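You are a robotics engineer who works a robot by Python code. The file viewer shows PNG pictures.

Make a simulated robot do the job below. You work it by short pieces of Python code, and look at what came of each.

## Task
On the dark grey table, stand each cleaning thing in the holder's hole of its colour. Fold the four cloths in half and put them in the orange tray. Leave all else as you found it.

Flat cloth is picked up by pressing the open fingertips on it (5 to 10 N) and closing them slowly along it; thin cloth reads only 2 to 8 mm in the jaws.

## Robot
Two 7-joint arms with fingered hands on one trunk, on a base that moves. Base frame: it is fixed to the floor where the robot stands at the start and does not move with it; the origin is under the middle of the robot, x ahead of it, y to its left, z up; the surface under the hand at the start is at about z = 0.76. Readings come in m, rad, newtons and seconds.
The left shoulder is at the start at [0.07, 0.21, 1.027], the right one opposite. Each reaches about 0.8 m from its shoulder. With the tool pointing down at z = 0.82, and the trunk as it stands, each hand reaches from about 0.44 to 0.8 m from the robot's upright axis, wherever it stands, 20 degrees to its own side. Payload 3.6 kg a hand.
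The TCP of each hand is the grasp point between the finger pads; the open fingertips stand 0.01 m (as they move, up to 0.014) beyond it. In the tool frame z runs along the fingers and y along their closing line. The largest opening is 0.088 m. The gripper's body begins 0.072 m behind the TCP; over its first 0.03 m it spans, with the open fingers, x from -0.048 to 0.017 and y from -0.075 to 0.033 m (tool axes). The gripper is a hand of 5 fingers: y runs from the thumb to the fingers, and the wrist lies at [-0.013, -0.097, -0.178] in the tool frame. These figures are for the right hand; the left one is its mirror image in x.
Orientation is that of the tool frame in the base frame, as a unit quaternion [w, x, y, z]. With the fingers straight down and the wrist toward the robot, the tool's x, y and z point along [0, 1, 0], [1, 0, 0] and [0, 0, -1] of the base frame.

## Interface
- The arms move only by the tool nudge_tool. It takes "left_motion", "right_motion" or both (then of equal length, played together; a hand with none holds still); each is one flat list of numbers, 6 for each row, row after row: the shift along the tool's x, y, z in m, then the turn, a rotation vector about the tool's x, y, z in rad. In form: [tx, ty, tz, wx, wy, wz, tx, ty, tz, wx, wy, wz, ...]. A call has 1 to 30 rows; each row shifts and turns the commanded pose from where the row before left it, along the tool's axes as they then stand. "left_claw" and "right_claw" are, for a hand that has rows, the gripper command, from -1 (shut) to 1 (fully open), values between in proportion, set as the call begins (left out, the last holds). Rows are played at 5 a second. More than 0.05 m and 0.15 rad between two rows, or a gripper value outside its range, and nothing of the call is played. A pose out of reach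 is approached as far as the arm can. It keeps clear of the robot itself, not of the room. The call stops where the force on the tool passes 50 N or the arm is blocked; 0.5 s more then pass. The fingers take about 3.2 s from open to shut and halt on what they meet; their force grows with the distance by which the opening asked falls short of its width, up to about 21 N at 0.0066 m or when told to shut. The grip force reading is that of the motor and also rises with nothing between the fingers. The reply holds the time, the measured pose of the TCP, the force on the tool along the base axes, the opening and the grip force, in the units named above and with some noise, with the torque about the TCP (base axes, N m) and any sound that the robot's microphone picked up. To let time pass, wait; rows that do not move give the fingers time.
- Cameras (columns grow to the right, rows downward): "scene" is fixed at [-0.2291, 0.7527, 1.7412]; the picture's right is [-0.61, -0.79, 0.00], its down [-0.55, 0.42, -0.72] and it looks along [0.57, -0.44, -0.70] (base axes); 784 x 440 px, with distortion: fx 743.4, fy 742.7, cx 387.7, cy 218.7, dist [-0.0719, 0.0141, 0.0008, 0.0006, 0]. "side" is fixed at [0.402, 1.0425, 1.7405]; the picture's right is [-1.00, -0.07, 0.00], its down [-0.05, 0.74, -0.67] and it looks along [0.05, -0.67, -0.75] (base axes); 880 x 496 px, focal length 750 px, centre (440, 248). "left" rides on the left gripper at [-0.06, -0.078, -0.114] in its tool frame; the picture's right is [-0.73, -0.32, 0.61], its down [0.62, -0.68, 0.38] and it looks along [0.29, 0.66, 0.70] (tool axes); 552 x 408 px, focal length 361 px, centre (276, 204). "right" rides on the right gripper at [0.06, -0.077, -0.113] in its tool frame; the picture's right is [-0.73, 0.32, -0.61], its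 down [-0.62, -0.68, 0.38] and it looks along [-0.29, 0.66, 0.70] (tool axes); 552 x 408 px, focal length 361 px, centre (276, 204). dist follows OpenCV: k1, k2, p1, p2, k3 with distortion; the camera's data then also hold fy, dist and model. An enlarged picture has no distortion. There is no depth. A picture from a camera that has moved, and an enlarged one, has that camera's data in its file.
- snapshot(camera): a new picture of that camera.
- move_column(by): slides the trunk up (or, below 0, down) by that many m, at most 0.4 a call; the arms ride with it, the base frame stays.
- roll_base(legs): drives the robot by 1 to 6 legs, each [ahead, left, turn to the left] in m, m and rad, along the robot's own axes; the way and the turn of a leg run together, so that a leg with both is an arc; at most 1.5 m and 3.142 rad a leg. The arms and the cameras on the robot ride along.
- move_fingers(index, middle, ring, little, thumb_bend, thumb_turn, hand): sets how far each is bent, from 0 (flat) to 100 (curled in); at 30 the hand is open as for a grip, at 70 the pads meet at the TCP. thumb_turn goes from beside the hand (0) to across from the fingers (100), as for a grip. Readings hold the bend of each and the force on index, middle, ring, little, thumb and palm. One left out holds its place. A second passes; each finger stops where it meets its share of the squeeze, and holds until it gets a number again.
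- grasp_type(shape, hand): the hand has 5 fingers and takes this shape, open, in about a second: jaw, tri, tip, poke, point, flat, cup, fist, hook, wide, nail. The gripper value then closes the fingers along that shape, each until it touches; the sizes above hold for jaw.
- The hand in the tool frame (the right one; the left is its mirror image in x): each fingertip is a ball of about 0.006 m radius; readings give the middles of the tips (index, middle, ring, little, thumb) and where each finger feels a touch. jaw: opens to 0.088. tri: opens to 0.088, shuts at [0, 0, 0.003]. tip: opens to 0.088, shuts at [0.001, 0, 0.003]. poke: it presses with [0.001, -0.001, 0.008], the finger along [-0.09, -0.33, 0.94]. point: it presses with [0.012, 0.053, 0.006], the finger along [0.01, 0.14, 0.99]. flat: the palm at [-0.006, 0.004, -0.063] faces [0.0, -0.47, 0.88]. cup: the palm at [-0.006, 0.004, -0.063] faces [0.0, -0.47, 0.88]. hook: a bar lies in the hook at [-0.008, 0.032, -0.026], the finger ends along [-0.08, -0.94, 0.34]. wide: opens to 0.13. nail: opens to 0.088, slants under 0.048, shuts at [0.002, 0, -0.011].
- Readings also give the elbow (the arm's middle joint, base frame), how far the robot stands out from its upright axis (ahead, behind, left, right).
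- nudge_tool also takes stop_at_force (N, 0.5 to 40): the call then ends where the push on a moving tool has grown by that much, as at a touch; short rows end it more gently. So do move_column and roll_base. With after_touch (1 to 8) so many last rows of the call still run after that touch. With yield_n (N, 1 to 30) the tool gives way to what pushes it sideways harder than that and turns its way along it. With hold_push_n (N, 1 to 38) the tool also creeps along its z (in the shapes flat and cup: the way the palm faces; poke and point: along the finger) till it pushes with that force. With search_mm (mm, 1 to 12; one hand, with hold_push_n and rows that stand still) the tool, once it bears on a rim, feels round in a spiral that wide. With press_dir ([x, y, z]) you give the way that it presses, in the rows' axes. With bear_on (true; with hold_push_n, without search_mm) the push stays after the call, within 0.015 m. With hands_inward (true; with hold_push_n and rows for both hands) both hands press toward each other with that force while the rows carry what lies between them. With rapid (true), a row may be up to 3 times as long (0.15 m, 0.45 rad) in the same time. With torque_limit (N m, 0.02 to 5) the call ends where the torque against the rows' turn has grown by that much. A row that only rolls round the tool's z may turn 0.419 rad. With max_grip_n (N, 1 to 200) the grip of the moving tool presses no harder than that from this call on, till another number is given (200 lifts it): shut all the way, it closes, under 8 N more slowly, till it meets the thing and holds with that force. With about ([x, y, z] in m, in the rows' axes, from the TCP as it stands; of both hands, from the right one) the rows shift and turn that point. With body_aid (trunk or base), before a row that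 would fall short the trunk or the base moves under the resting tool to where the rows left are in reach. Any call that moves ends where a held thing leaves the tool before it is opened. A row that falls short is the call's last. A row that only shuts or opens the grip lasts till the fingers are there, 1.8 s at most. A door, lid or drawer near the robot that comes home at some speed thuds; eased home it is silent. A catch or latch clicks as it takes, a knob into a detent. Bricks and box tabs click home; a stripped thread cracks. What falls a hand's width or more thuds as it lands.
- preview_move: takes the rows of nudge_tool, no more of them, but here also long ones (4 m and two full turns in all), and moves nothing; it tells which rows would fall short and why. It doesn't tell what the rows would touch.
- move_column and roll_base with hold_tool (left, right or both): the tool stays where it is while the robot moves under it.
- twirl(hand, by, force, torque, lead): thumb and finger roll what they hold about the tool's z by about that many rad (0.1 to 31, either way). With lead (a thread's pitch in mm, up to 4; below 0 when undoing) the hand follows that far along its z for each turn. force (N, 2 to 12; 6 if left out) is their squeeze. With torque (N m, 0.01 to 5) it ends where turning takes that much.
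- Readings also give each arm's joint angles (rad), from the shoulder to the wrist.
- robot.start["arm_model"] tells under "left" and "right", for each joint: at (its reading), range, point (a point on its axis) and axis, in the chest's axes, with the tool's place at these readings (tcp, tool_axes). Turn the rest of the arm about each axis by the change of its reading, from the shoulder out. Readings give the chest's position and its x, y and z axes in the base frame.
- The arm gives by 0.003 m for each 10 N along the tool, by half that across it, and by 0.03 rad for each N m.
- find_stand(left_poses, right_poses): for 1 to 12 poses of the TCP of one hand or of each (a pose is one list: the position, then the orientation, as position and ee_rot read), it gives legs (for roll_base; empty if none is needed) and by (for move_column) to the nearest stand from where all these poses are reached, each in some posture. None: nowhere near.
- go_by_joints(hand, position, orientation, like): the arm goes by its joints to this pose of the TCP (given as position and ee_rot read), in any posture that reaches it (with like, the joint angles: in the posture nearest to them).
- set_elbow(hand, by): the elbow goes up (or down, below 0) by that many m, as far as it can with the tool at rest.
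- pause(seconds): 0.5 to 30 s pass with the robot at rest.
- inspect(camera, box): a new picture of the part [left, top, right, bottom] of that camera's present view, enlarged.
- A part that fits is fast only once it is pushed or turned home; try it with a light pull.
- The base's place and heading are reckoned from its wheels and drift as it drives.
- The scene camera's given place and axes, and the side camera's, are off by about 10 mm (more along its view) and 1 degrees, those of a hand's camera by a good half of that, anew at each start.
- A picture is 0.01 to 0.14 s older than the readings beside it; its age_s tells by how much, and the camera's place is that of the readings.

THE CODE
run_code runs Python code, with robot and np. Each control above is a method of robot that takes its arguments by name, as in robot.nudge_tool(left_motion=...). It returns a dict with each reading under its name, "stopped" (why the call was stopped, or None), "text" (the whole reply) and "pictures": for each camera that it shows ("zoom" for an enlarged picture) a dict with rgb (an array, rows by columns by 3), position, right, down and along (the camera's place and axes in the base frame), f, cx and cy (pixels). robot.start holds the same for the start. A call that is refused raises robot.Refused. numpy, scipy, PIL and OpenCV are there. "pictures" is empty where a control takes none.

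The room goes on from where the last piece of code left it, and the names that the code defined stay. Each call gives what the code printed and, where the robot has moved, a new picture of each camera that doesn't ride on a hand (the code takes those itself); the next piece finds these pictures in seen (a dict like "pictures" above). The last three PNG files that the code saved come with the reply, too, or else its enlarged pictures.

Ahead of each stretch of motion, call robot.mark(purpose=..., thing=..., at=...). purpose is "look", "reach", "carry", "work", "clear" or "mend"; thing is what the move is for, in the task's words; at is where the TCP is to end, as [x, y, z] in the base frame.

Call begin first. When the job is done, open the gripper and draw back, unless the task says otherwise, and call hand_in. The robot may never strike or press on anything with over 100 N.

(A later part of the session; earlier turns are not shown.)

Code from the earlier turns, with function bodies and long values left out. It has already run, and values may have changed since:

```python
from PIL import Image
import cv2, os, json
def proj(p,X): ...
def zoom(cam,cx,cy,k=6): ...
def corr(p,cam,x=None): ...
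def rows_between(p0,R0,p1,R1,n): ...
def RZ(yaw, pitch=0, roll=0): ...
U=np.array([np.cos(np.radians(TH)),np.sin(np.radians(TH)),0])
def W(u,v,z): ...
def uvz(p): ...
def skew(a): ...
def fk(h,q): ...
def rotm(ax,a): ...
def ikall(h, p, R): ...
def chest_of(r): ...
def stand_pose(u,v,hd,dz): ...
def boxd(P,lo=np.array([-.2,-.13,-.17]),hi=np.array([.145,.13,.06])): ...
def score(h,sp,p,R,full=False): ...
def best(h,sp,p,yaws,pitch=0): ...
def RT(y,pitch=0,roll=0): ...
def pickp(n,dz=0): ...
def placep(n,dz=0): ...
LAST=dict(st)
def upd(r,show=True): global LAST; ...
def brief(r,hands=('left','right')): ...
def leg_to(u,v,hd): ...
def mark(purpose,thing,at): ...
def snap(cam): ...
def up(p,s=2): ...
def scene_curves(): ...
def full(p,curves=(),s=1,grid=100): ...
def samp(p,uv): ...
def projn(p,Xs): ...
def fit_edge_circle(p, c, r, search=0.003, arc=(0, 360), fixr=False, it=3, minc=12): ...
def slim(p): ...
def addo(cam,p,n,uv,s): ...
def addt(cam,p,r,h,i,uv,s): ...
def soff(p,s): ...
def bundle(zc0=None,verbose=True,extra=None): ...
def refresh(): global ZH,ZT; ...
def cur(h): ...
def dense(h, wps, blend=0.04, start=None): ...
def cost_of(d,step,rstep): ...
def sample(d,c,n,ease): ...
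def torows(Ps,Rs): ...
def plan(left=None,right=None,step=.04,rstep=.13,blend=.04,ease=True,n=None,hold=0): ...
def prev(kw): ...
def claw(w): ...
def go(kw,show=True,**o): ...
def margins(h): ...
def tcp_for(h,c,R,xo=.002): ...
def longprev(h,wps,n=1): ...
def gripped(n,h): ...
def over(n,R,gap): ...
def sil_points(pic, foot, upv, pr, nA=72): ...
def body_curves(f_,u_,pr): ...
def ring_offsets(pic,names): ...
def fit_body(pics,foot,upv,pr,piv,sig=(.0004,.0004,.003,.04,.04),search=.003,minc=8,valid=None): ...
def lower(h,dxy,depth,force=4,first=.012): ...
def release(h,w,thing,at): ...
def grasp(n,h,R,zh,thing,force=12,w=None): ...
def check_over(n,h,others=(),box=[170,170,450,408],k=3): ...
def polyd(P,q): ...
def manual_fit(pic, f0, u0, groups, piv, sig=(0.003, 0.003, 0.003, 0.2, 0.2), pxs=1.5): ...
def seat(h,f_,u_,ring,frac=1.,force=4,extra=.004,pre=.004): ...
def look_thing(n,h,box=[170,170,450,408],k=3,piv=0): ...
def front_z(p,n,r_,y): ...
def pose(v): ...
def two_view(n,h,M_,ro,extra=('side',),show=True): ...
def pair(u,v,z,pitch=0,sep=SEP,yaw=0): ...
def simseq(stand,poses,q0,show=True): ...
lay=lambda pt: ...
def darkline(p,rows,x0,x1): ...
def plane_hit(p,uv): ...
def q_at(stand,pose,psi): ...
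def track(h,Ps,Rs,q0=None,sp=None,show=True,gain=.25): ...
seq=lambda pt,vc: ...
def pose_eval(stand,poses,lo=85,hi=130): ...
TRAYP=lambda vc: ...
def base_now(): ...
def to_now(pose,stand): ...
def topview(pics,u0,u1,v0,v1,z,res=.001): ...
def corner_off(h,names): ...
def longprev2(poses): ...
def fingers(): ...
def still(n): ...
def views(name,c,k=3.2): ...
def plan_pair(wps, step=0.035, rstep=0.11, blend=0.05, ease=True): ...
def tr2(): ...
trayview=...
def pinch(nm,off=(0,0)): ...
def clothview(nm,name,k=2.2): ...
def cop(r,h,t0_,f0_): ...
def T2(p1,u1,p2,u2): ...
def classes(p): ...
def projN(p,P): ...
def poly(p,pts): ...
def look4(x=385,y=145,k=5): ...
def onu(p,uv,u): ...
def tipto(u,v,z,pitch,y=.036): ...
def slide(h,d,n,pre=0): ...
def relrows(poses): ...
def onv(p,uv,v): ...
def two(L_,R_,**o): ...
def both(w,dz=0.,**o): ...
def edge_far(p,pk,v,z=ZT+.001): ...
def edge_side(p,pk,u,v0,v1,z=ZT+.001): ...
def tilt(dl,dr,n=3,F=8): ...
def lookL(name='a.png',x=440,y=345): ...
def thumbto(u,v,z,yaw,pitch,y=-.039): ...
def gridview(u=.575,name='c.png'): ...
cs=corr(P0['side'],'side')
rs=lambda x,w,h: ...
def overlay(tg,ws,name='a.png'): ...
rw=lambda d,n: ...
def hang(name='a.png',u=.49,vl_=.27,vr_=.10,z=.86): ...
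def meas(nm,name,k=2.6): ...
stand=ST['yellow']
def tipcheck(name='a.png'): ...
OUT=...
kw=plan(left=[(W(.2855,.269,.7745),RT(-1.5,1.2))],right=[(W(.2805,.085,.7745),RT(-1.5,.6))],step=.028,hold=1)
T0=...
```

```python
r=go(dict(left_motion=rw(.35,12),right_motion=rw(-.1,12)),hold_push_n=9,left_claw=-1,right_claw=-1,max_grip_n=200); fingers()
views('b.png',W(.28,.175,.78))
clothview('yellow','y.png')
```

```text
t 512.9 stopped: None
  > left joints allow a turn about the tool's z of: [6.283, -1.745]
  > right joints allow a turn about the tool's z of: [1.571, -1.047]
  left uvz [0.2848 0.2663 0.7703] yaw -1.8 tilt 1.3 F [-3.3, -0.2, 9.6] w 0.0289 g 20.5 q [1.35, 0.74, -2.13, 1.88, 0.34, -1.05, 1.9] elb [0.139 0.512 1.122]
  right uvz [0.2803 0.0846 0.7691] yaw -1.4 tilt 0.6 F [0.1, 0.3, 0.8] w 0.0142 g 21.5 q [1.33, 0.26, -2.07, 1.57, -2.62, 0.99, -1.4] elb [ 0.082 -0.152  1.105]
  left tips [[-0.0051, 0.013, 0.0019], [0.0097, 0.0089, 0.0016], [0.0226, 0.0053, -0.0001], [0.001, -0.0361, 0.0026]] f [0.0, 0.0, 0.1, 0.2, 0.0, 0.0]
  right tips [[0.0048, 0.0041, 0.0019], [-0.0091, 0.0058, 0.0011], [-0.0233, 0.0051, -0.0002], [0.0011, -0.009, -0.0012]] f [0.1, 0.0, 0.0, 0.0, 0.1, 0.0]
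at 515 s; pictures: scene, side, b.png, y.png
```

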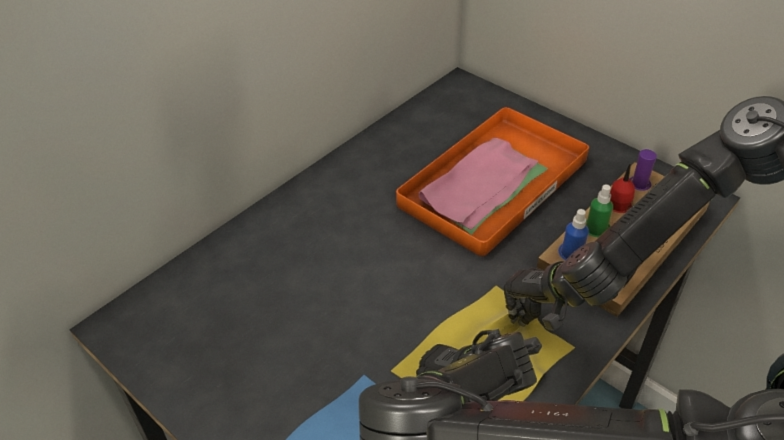

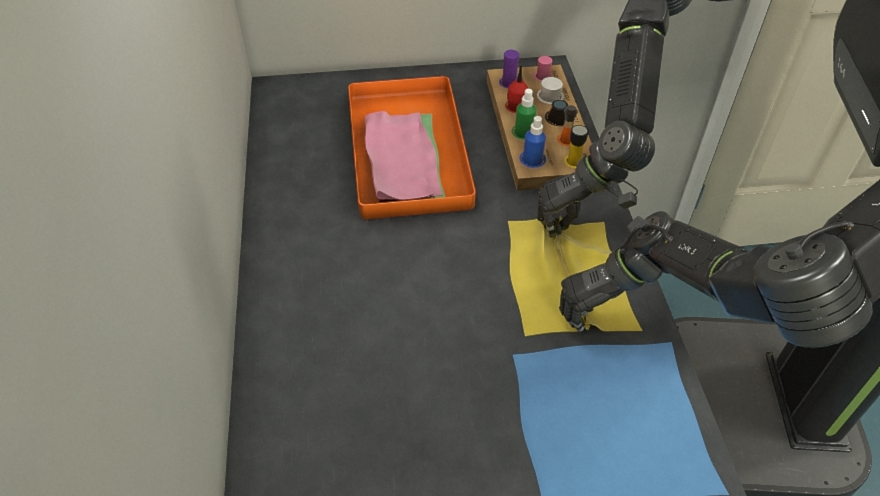

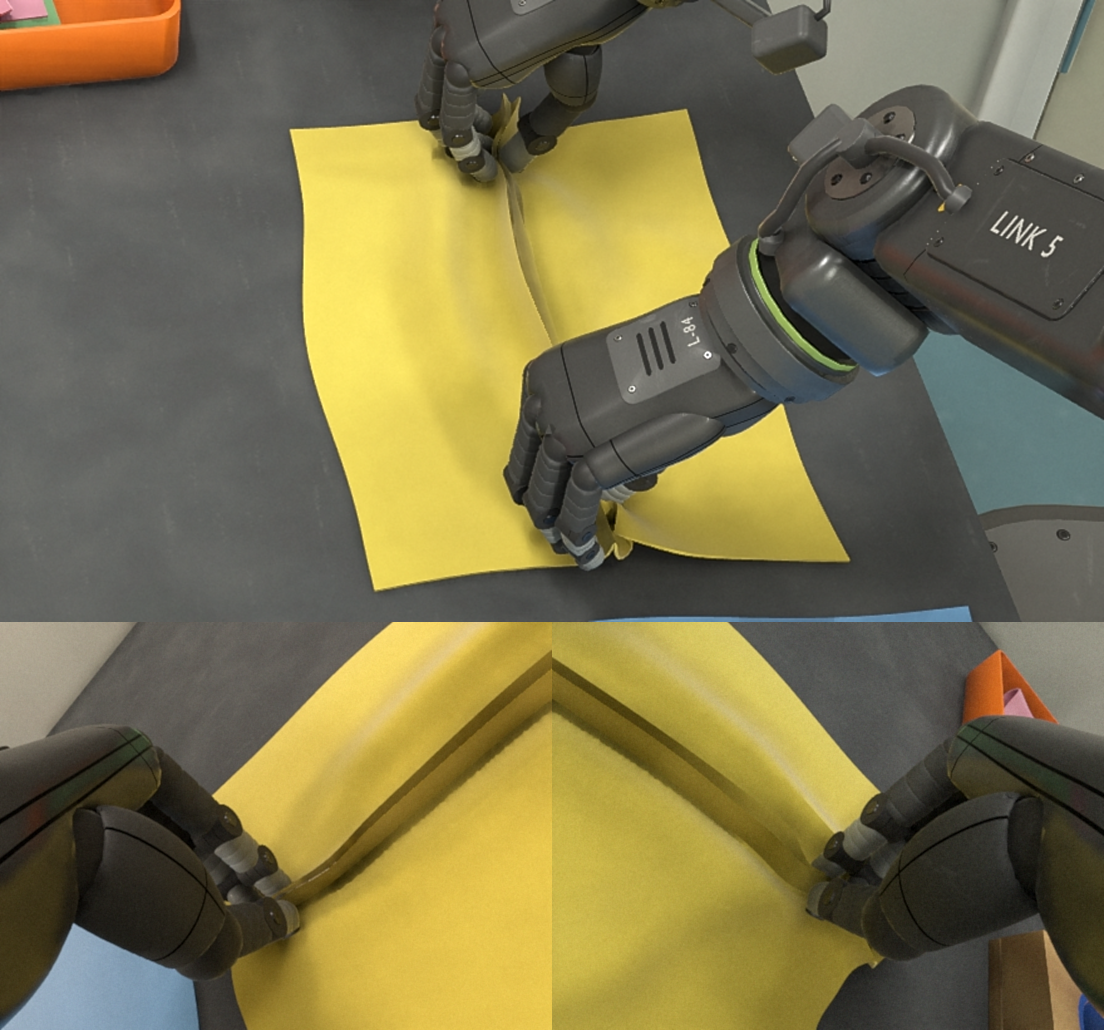

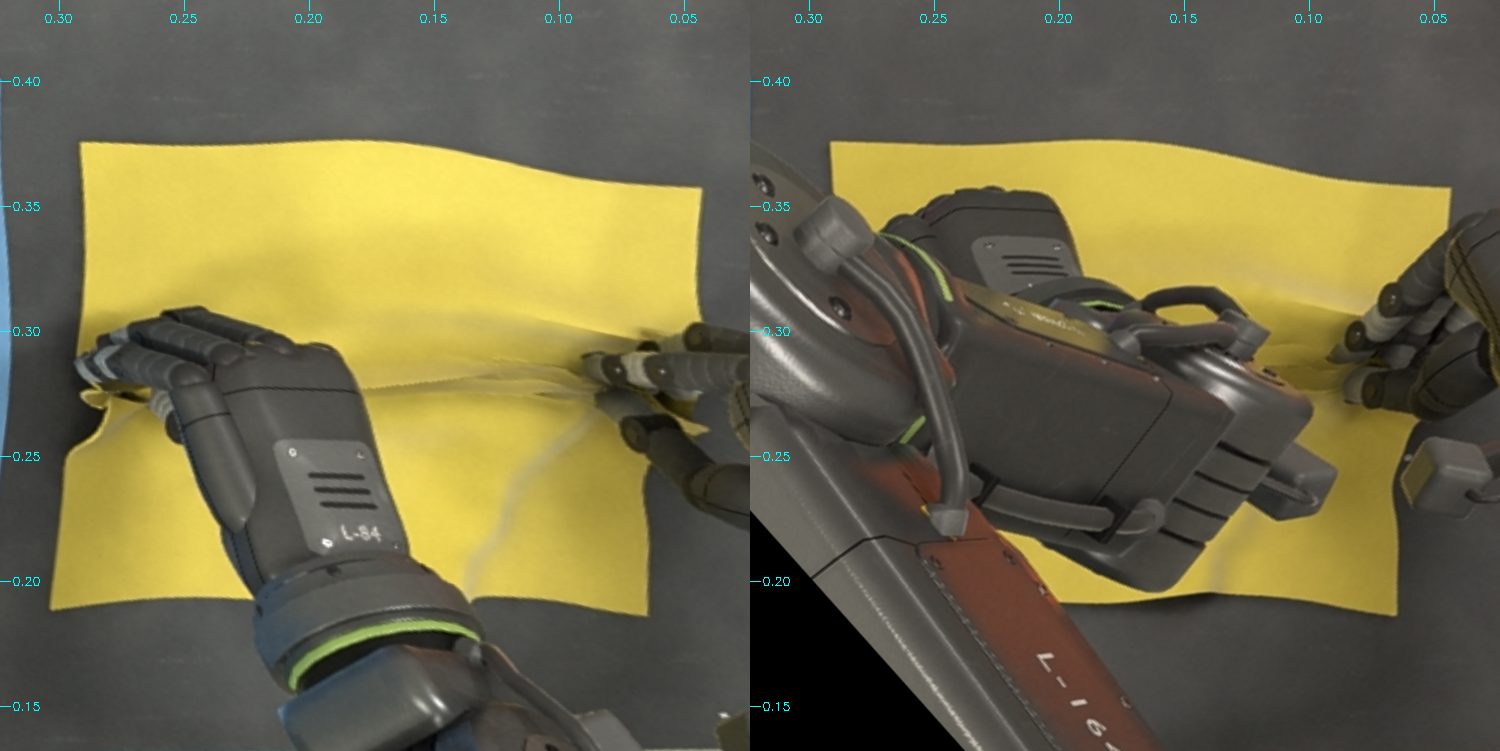

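```python
r=upd(robot.pause(seconds=.5)); fingers()
uv=proj(cs,W(.28,.275,.78)); a=zoom('side',uv[0],uv[1],9)['rgb']
uv=proj(cs,W(.28,.08,.78)); b=zoom('side',uv[0],uv[1],9)['rgb']
c=zoom('left',300,260,2.6)['rgb']; d=zoom('right',260,260,2.6)['rgb']
Image.fromarray(np.vstack([np.hstack([rs(a,880,496),rs(b,880,496)]),np.hstack([rs(c,880,650),rs(d,880,650)])])).save('a.png')
```

```text
t 515.1 stopped: None
  left uvz [0.2871 0.2665 0.7716] yaw -1.8 tilt 1.7 F [2.8, 0.9, 11.7] w 0.0 g 21.3 q [1.35, 0.74, -2.13, 1.88, 0.34, -1.05, 1.9] elb [0.139 0.512 1.122]
  right uvz [0.2814 0.0853 0.7711] yaw -1.4 tilt 0.7 F [0.5, 2.1, 7.7] w 0.0 g 21.6 q [1.34, 0.26, -2.07, 1.57, -2.62, 0.99, -1.41] elb [ 0.082 -0.152  1.106]
  left tips [[-0.0049, -0.0019, 0.0025], [0.0089, -0.0022, 0.0028], [0.0227, -0.0016, 0.0007], [-0.0012, -0.0138, 0.002]] f [0.0, 0.0, 0.0, 0.0, 0.0, 0.0]
  right tips [[0.005, 0.0031, 0.0041], [-0.0106, -0.0006, 0.0037], [-0.0236, -0.0008, -0.001], [0.001, -0.0078, 0.0015]] f [0.0, 0.0, 0.0, 0.0, 0.1, 0.1]
at 515 s; pictures: scene, side, a.png
```

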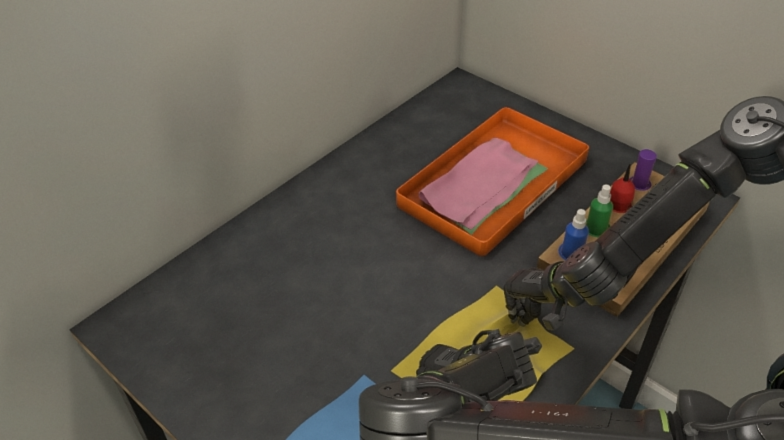

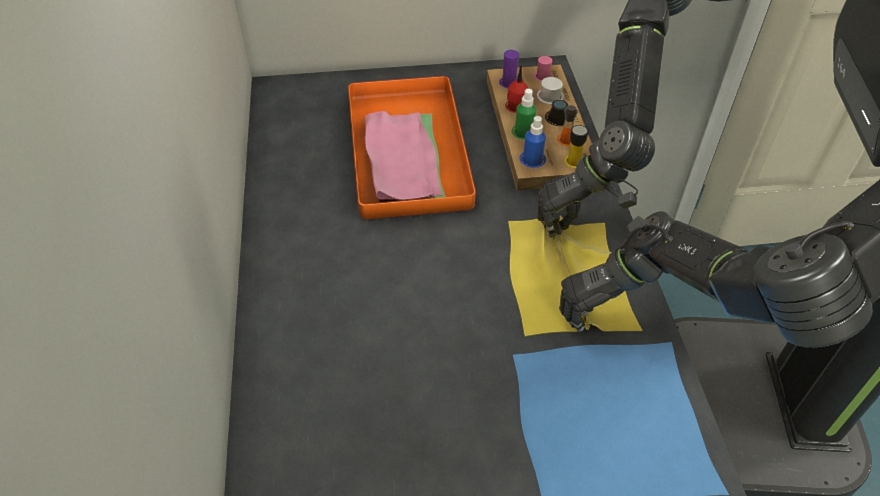

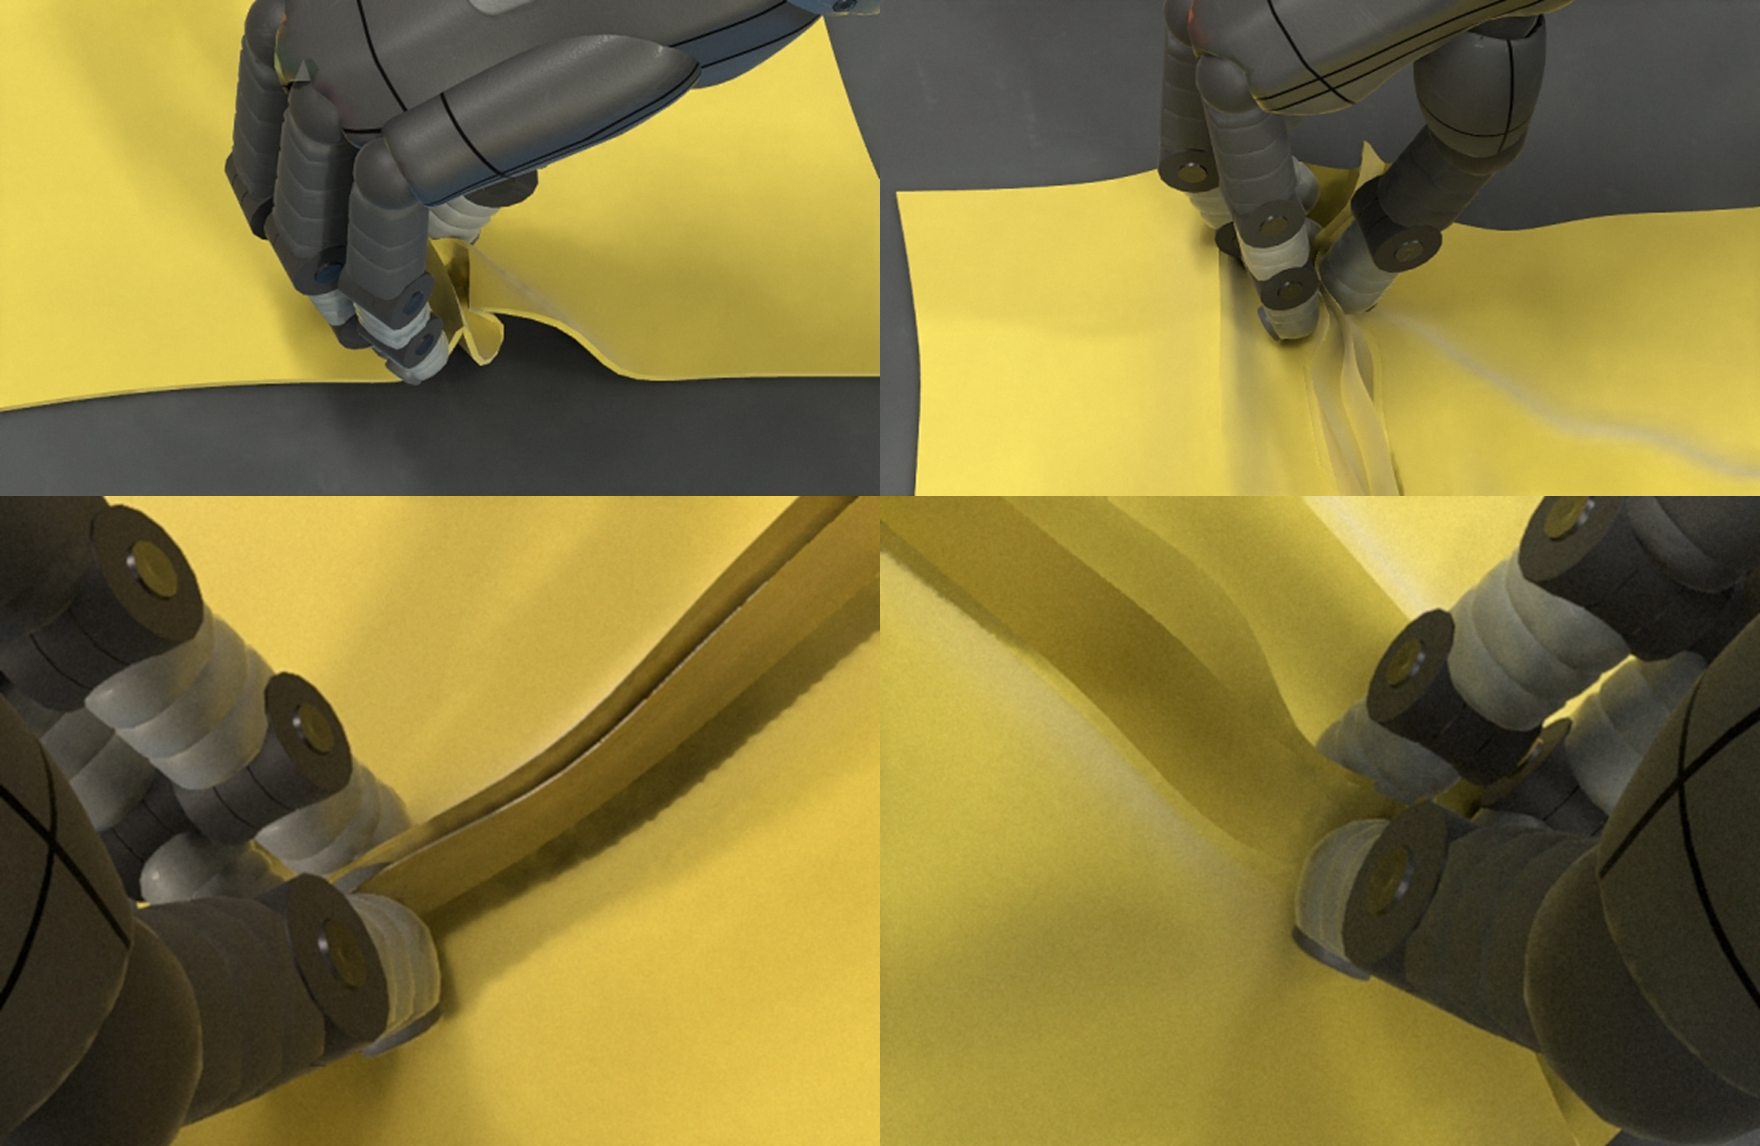

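```python
mark('mend','yellow cloth',W(.257,.176,.771))
kw={}
for h,d in(('left',.029),('right',.025)):
    R=cur(h)[1]; kw[h+'_motion']=[float(x) for k in range(8) for x in list(R.T@(-U*d/8))+[0,0,0]]+[0.]*6
r=go(kw,hold_push_n=7,left_claw=claw(.043),right_claw=claw(.043)); fingers()
[cop(r,h,*T0[h]) for h in('left','right')]
def pz(u=.26,vl_=.275,vr_=.08,name='a.png',k=8):
    uv=proj(cs,W(u,vl_,.78)); a=zoom('side',uv[0],uv[1],k)['rgb']
    uv=proj(cs,W(u,vr_,.78)); b=zoom('side',uv[0],uv[1],k)['rgb']
    c=zoom('left',330,260,1.7)['rgb']; d=zoom('right',230,260,1.7)['rgb']
    Image.fromarray(np.vstack([np.hstack([rs(a,880,496),rs(b,880,496)]),np.hstack([rs(c,880,650),rs(d,880,650)])])).save(name)
pz(); clothview('yellow','y.png')
```

```text
t 517.6 stopped: None
  > left joints allow a turn about the tool's z of: [6.283, -1.396]
  > right joints allow a turn about the tool's z of: [1.745, -1.222]
  left uvz [0.2568 0.2665 0.7702] yaw -1.8 tilt 1.4 F [0.5, 0.3, 6.9] w 0.0313 g 2.3 q [1.32, 0.77, -2.13, 1.97, 0.28, -1.13, 1.94] elb [0.133 0.519 1.116]
  right uvz [0.2574 0.0847 0.7702] yaw -1.4 tilt 0.7 F [2.6, 1.1, 5.8] w 0.0368 g 1.3 q [1.33, 0.29, -2.08, 1.67, -2.67, 1.05, -1.35] elb [ 0.077 -0.16   1.104]
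  left tips [[-0.005, 0.0193, 0.0018], [0.009, 0.021, 0.0024], [0.0233, 0.0178, 0.0002], [0.0002, -0.0179, 0.0015]] f [0.0, 0.0, 0.0, 0.1, 0.1, 0.1]
  right tips [[0.0048, 0.0257, 0.0028], [-0.0097, 0.0299, 0.0034], [-0.0229, 0.023, -0.0001], [-0.0003, -0.017, 0.0024]] f [0.0, 0.1, 0.0, 0.1, 0.0, 0.0]
left force [ 0.2 -0.2  6.2] torque [ 0.01  0.16 -0.01] centre of pressure along u -0.026
right force [2.3 0.9 4.3] torque [-0.03 -0.01 -0.05] centre of pressure along u -0.002
at 518 s; pictures: scene, side, a.png, y.png
```

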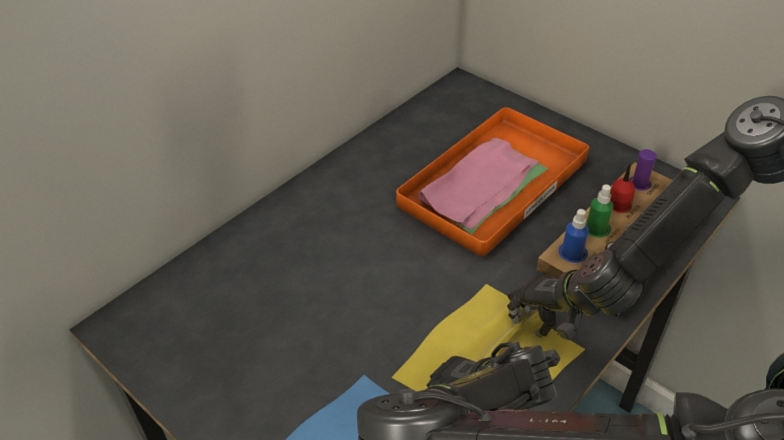

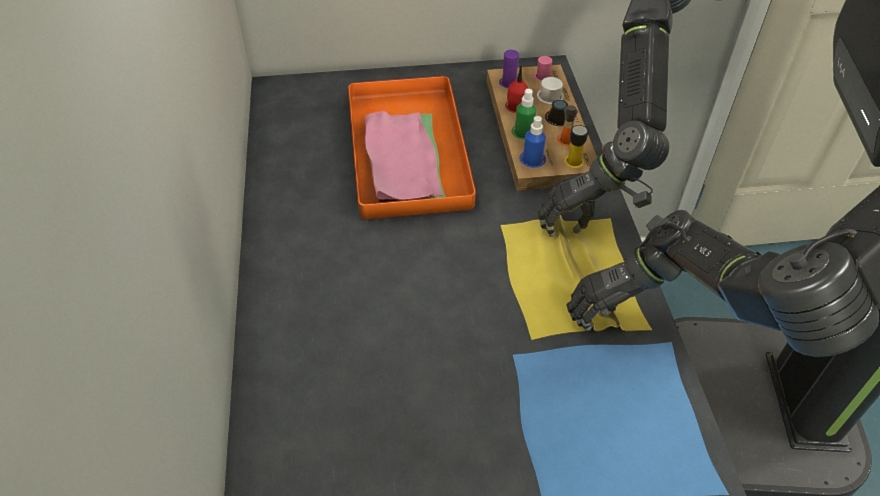

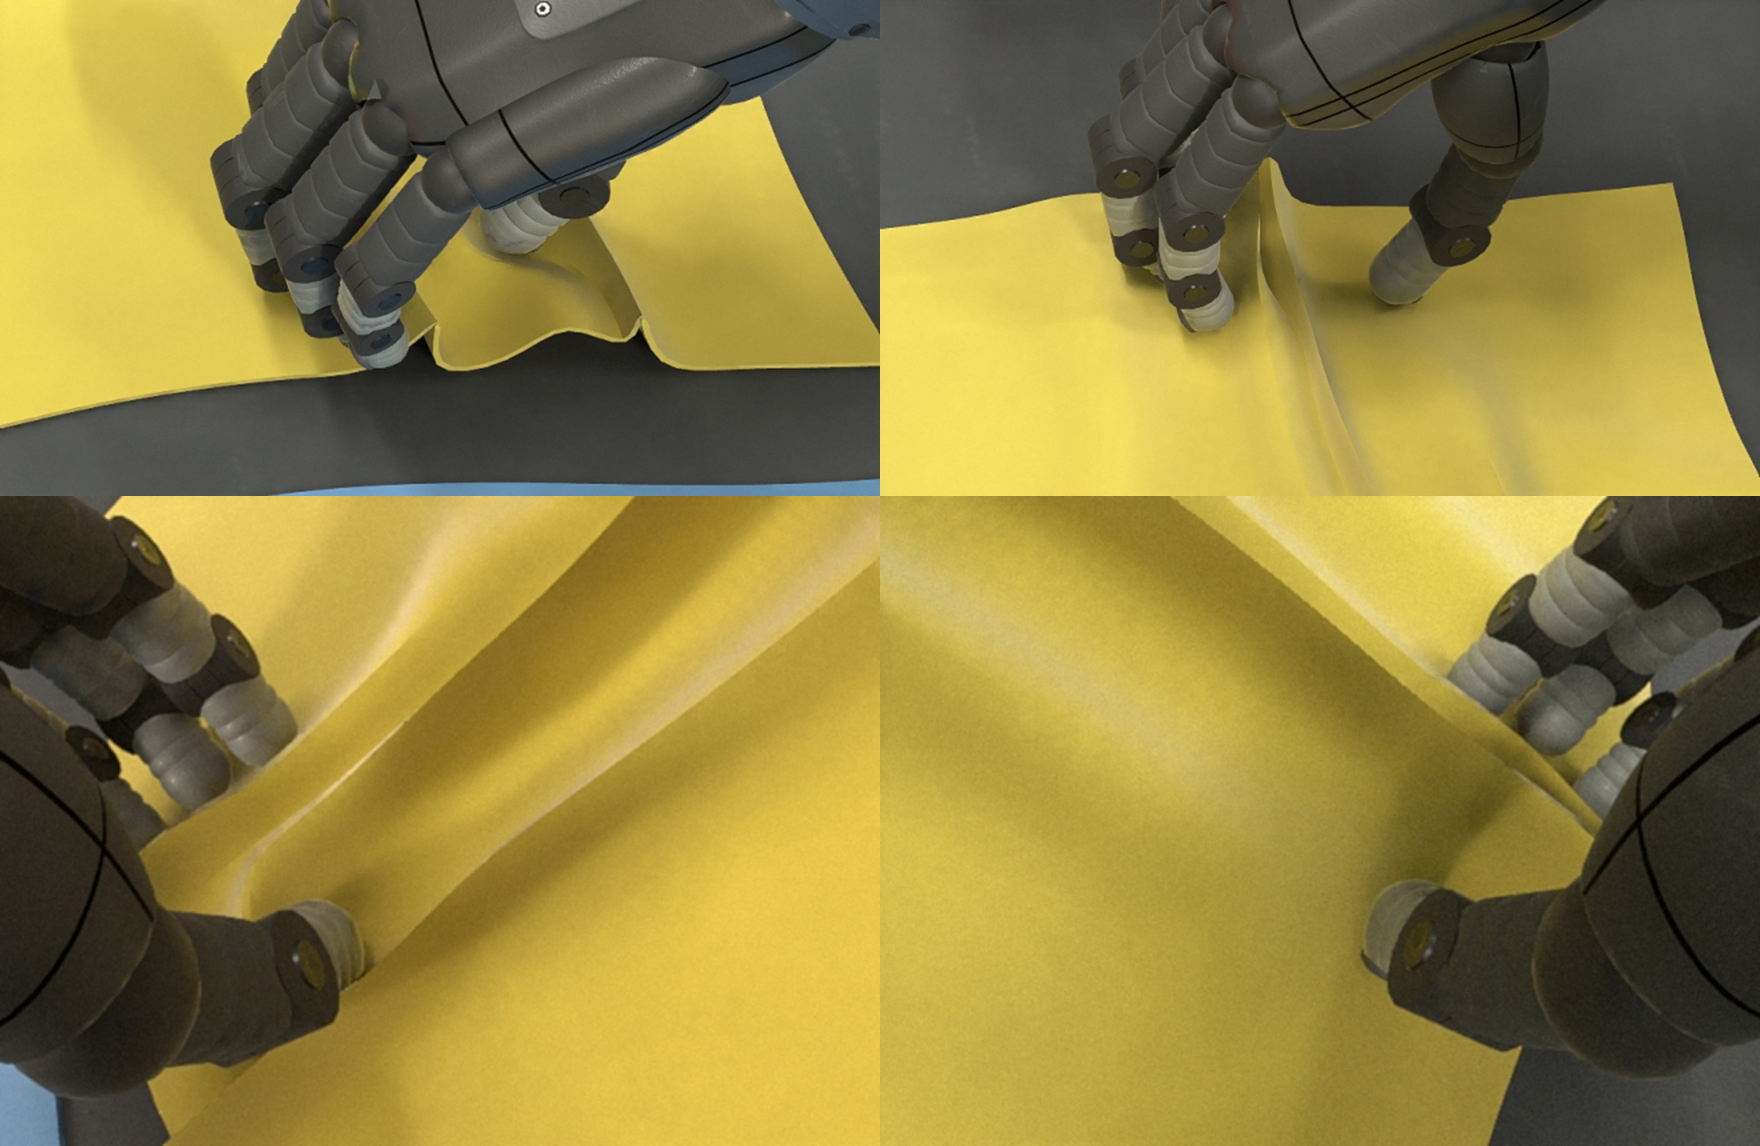

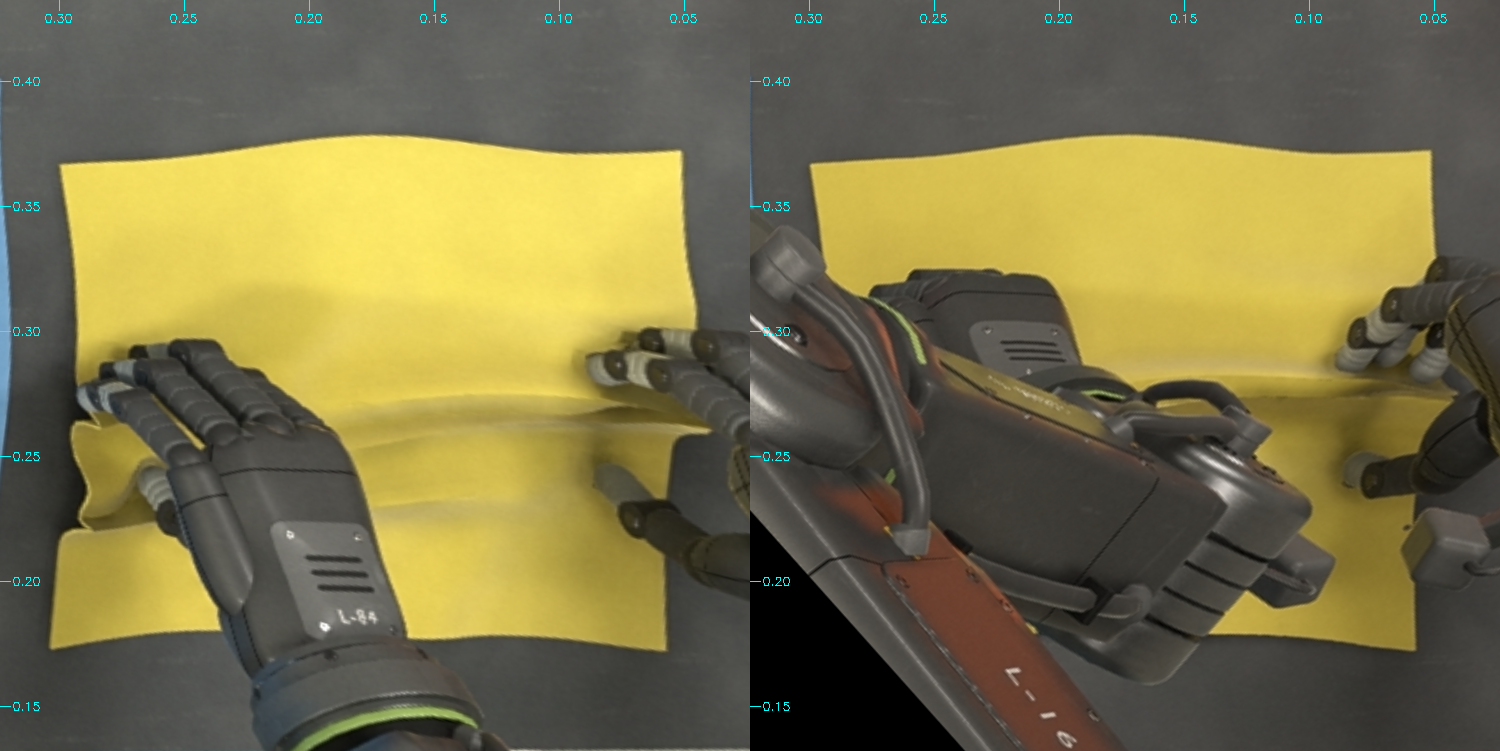

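```python
go(plan(right=[(W(.258,.0847,.777),RT(-1.4,.6))],n=1,ease=False),show=False)
r=go(plan(right=[(W(.2675,.0847,.777),RT(-1.4,.6)),(W(.2675,.0847,.7735),RT(-1.4,.6))],n=4,ease=False),right_claw=claw(.023),show=False)
r=go(dict(left_motion=rw(-.7,5),right_motion=rw(0,5)),hold_push_n=7); fingers()
[cop(r,h,*T0[h]) for h in('left','right')]
pz()
```

```text
t 521.7 stopped: None
  > left joints allow a turn about the tool's z of: [6.283, -1.396]
  > right joints allow a turn about the tool's z of: [1.571, -1.222]
  left uvz [0.2574 0.2664 0.7704] yaw -1.8 tilt 0.9 F [2.7, 1.0, 7.6] w 0.0273 g 0.9 q [1.32, 0.77, -2.13, 1.97, 0.3, -1.12, 1.93] elb [0.133 0.519 1.117]
  right uvz [0.2674 0.0851 0.7705] yaw -1.4 tilt 0.6 F [-0.3, 0.5, 6.9] w 0.0239 g 0.1 q [1.33, 0.27, -2.07, 1.63, -2.65, 1.02, -1.38] elb [ 0.08  -0.157  1.104]
  left tips [[-0.0047, 0.0192, 0.0027], [0.0094, 0.0198, 0.0028], [0.0225, 0.0139, 0.0001], [0.0, -0.0183, 0.0018]] f [0.0, 0.1, 0.0, 0.0, 0.0, 0.0]
  right tips [[0.0055, 0.0171, 0.0033], [-0.0086, 0.017, 0.0029], [-0.0234, 0.0183, 0.0012], [0.0003, -0.0177, 0.0026]] f [0.0, 0.0, 0.0, 0.0, 0.1, 0.1]
left force [2.5 0.  6.9] torque [ 0.01  0.04 -0.02] centre of pressure along u -0.009
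right force [-0.6  0.8  5.4] torque [-0.08 -0.03 -0.04] centre of pressure along u 0.006
at 522 s; pictures: scene, side, a.png
```

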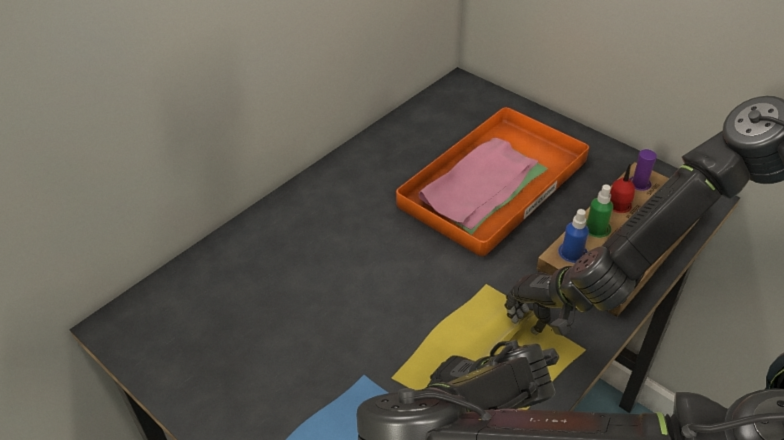

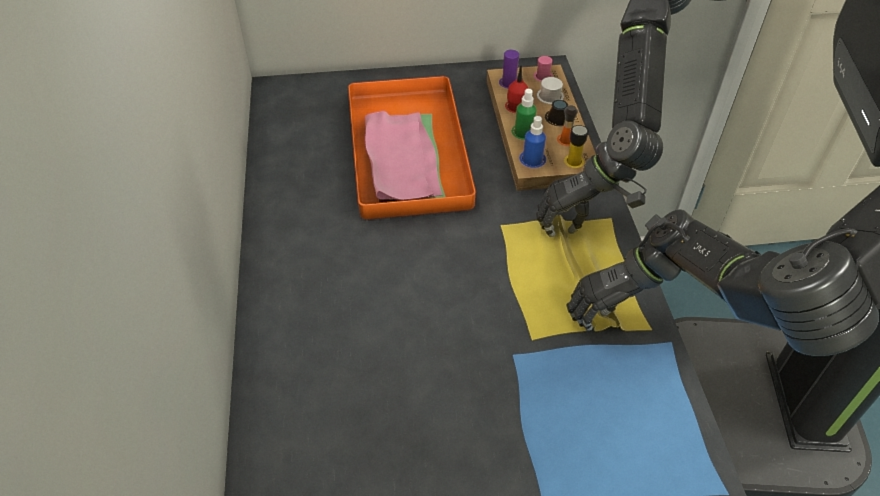

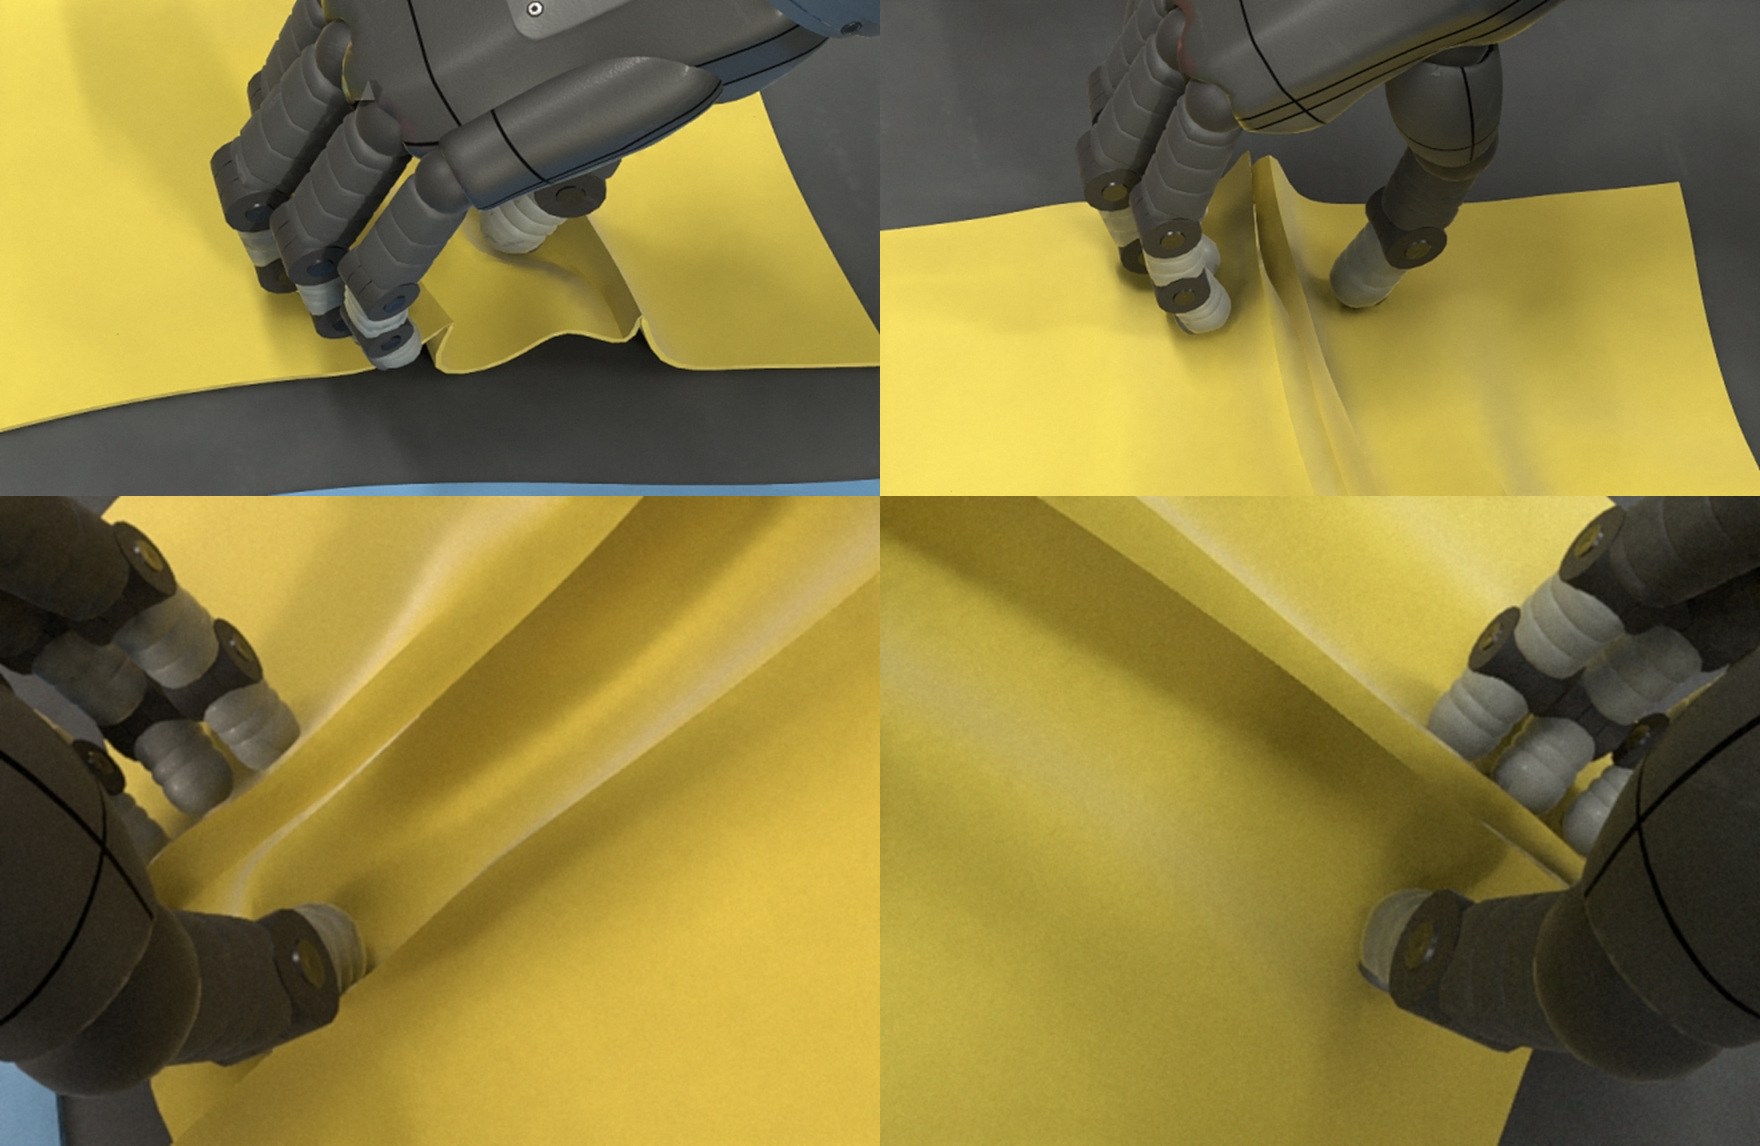

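```python
r=go(dict(left_motion=rw(0,9),right_motion=rw(.4,9)),hold_push_n=9,left_claw=claw(.062),right_claw=claw(.06)); fingers()
[cop(r,h,*T0[h]) for h in('left','right')]
pz(); clothview('yellow','y.png')
```

```text
t 524.3 stopped: None
  > left joints allow a turn about the tool's z of: [6.283, -1.396]
  > right joints allow a turn about the tool's z of: [1.745, -1.222]
  left uvz [0.2586 0.2666 0.7702] yaw -1.8 tilt 1.2 F [4.1, 1.2, 9.1] w 0.0319 g 0.5 q [1.32, 0.77, -2.13, 1.97, 0.29, -1.12, 1.93] elb [0.133 0.519 1.116]
  right uvz [0.2677 0.0853 0.7697] yaw -1.4 tilt 1.0 F [0.8, 0.3, 6.5] w 0.0649 g 0.1 q [1.33, 0.27, -2.08, 1.63, -2.66, 1.03, -1.37] elb [ 0.079 -0.156  1.103]
  left tips [[-0.0053, 0.0227, 0.0031], [0.0092, 0.025, 0.0021], [0.0236, 0.0181, 0.0002], [-0.0006, -0.0159, 0.0013]] f [0.0, 0.0, 0.1, 0.0, 0.0, 0.1]
  right tips [[0.0048, 0.0367, 0.0038], [-0.009, 0.0386, 0.0029], [-0.0232, 0.0358, -0.0005], [-0.0003, -0.0445, 0.0021]] f [0.0, 0.0, 0.0, 0.0, 0.1, 0.0]
left force [ 3.9 -0.1  8.4] torque [-0.01 -0.18  0.01] centre of pressure along u 0.018
right force [0.4 0.4 5. ] torque [-0.11 -0.24 -0.04] centre of pressure along u 0.048
at 525 s; pictures: scene, side, a.png, y.png
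```

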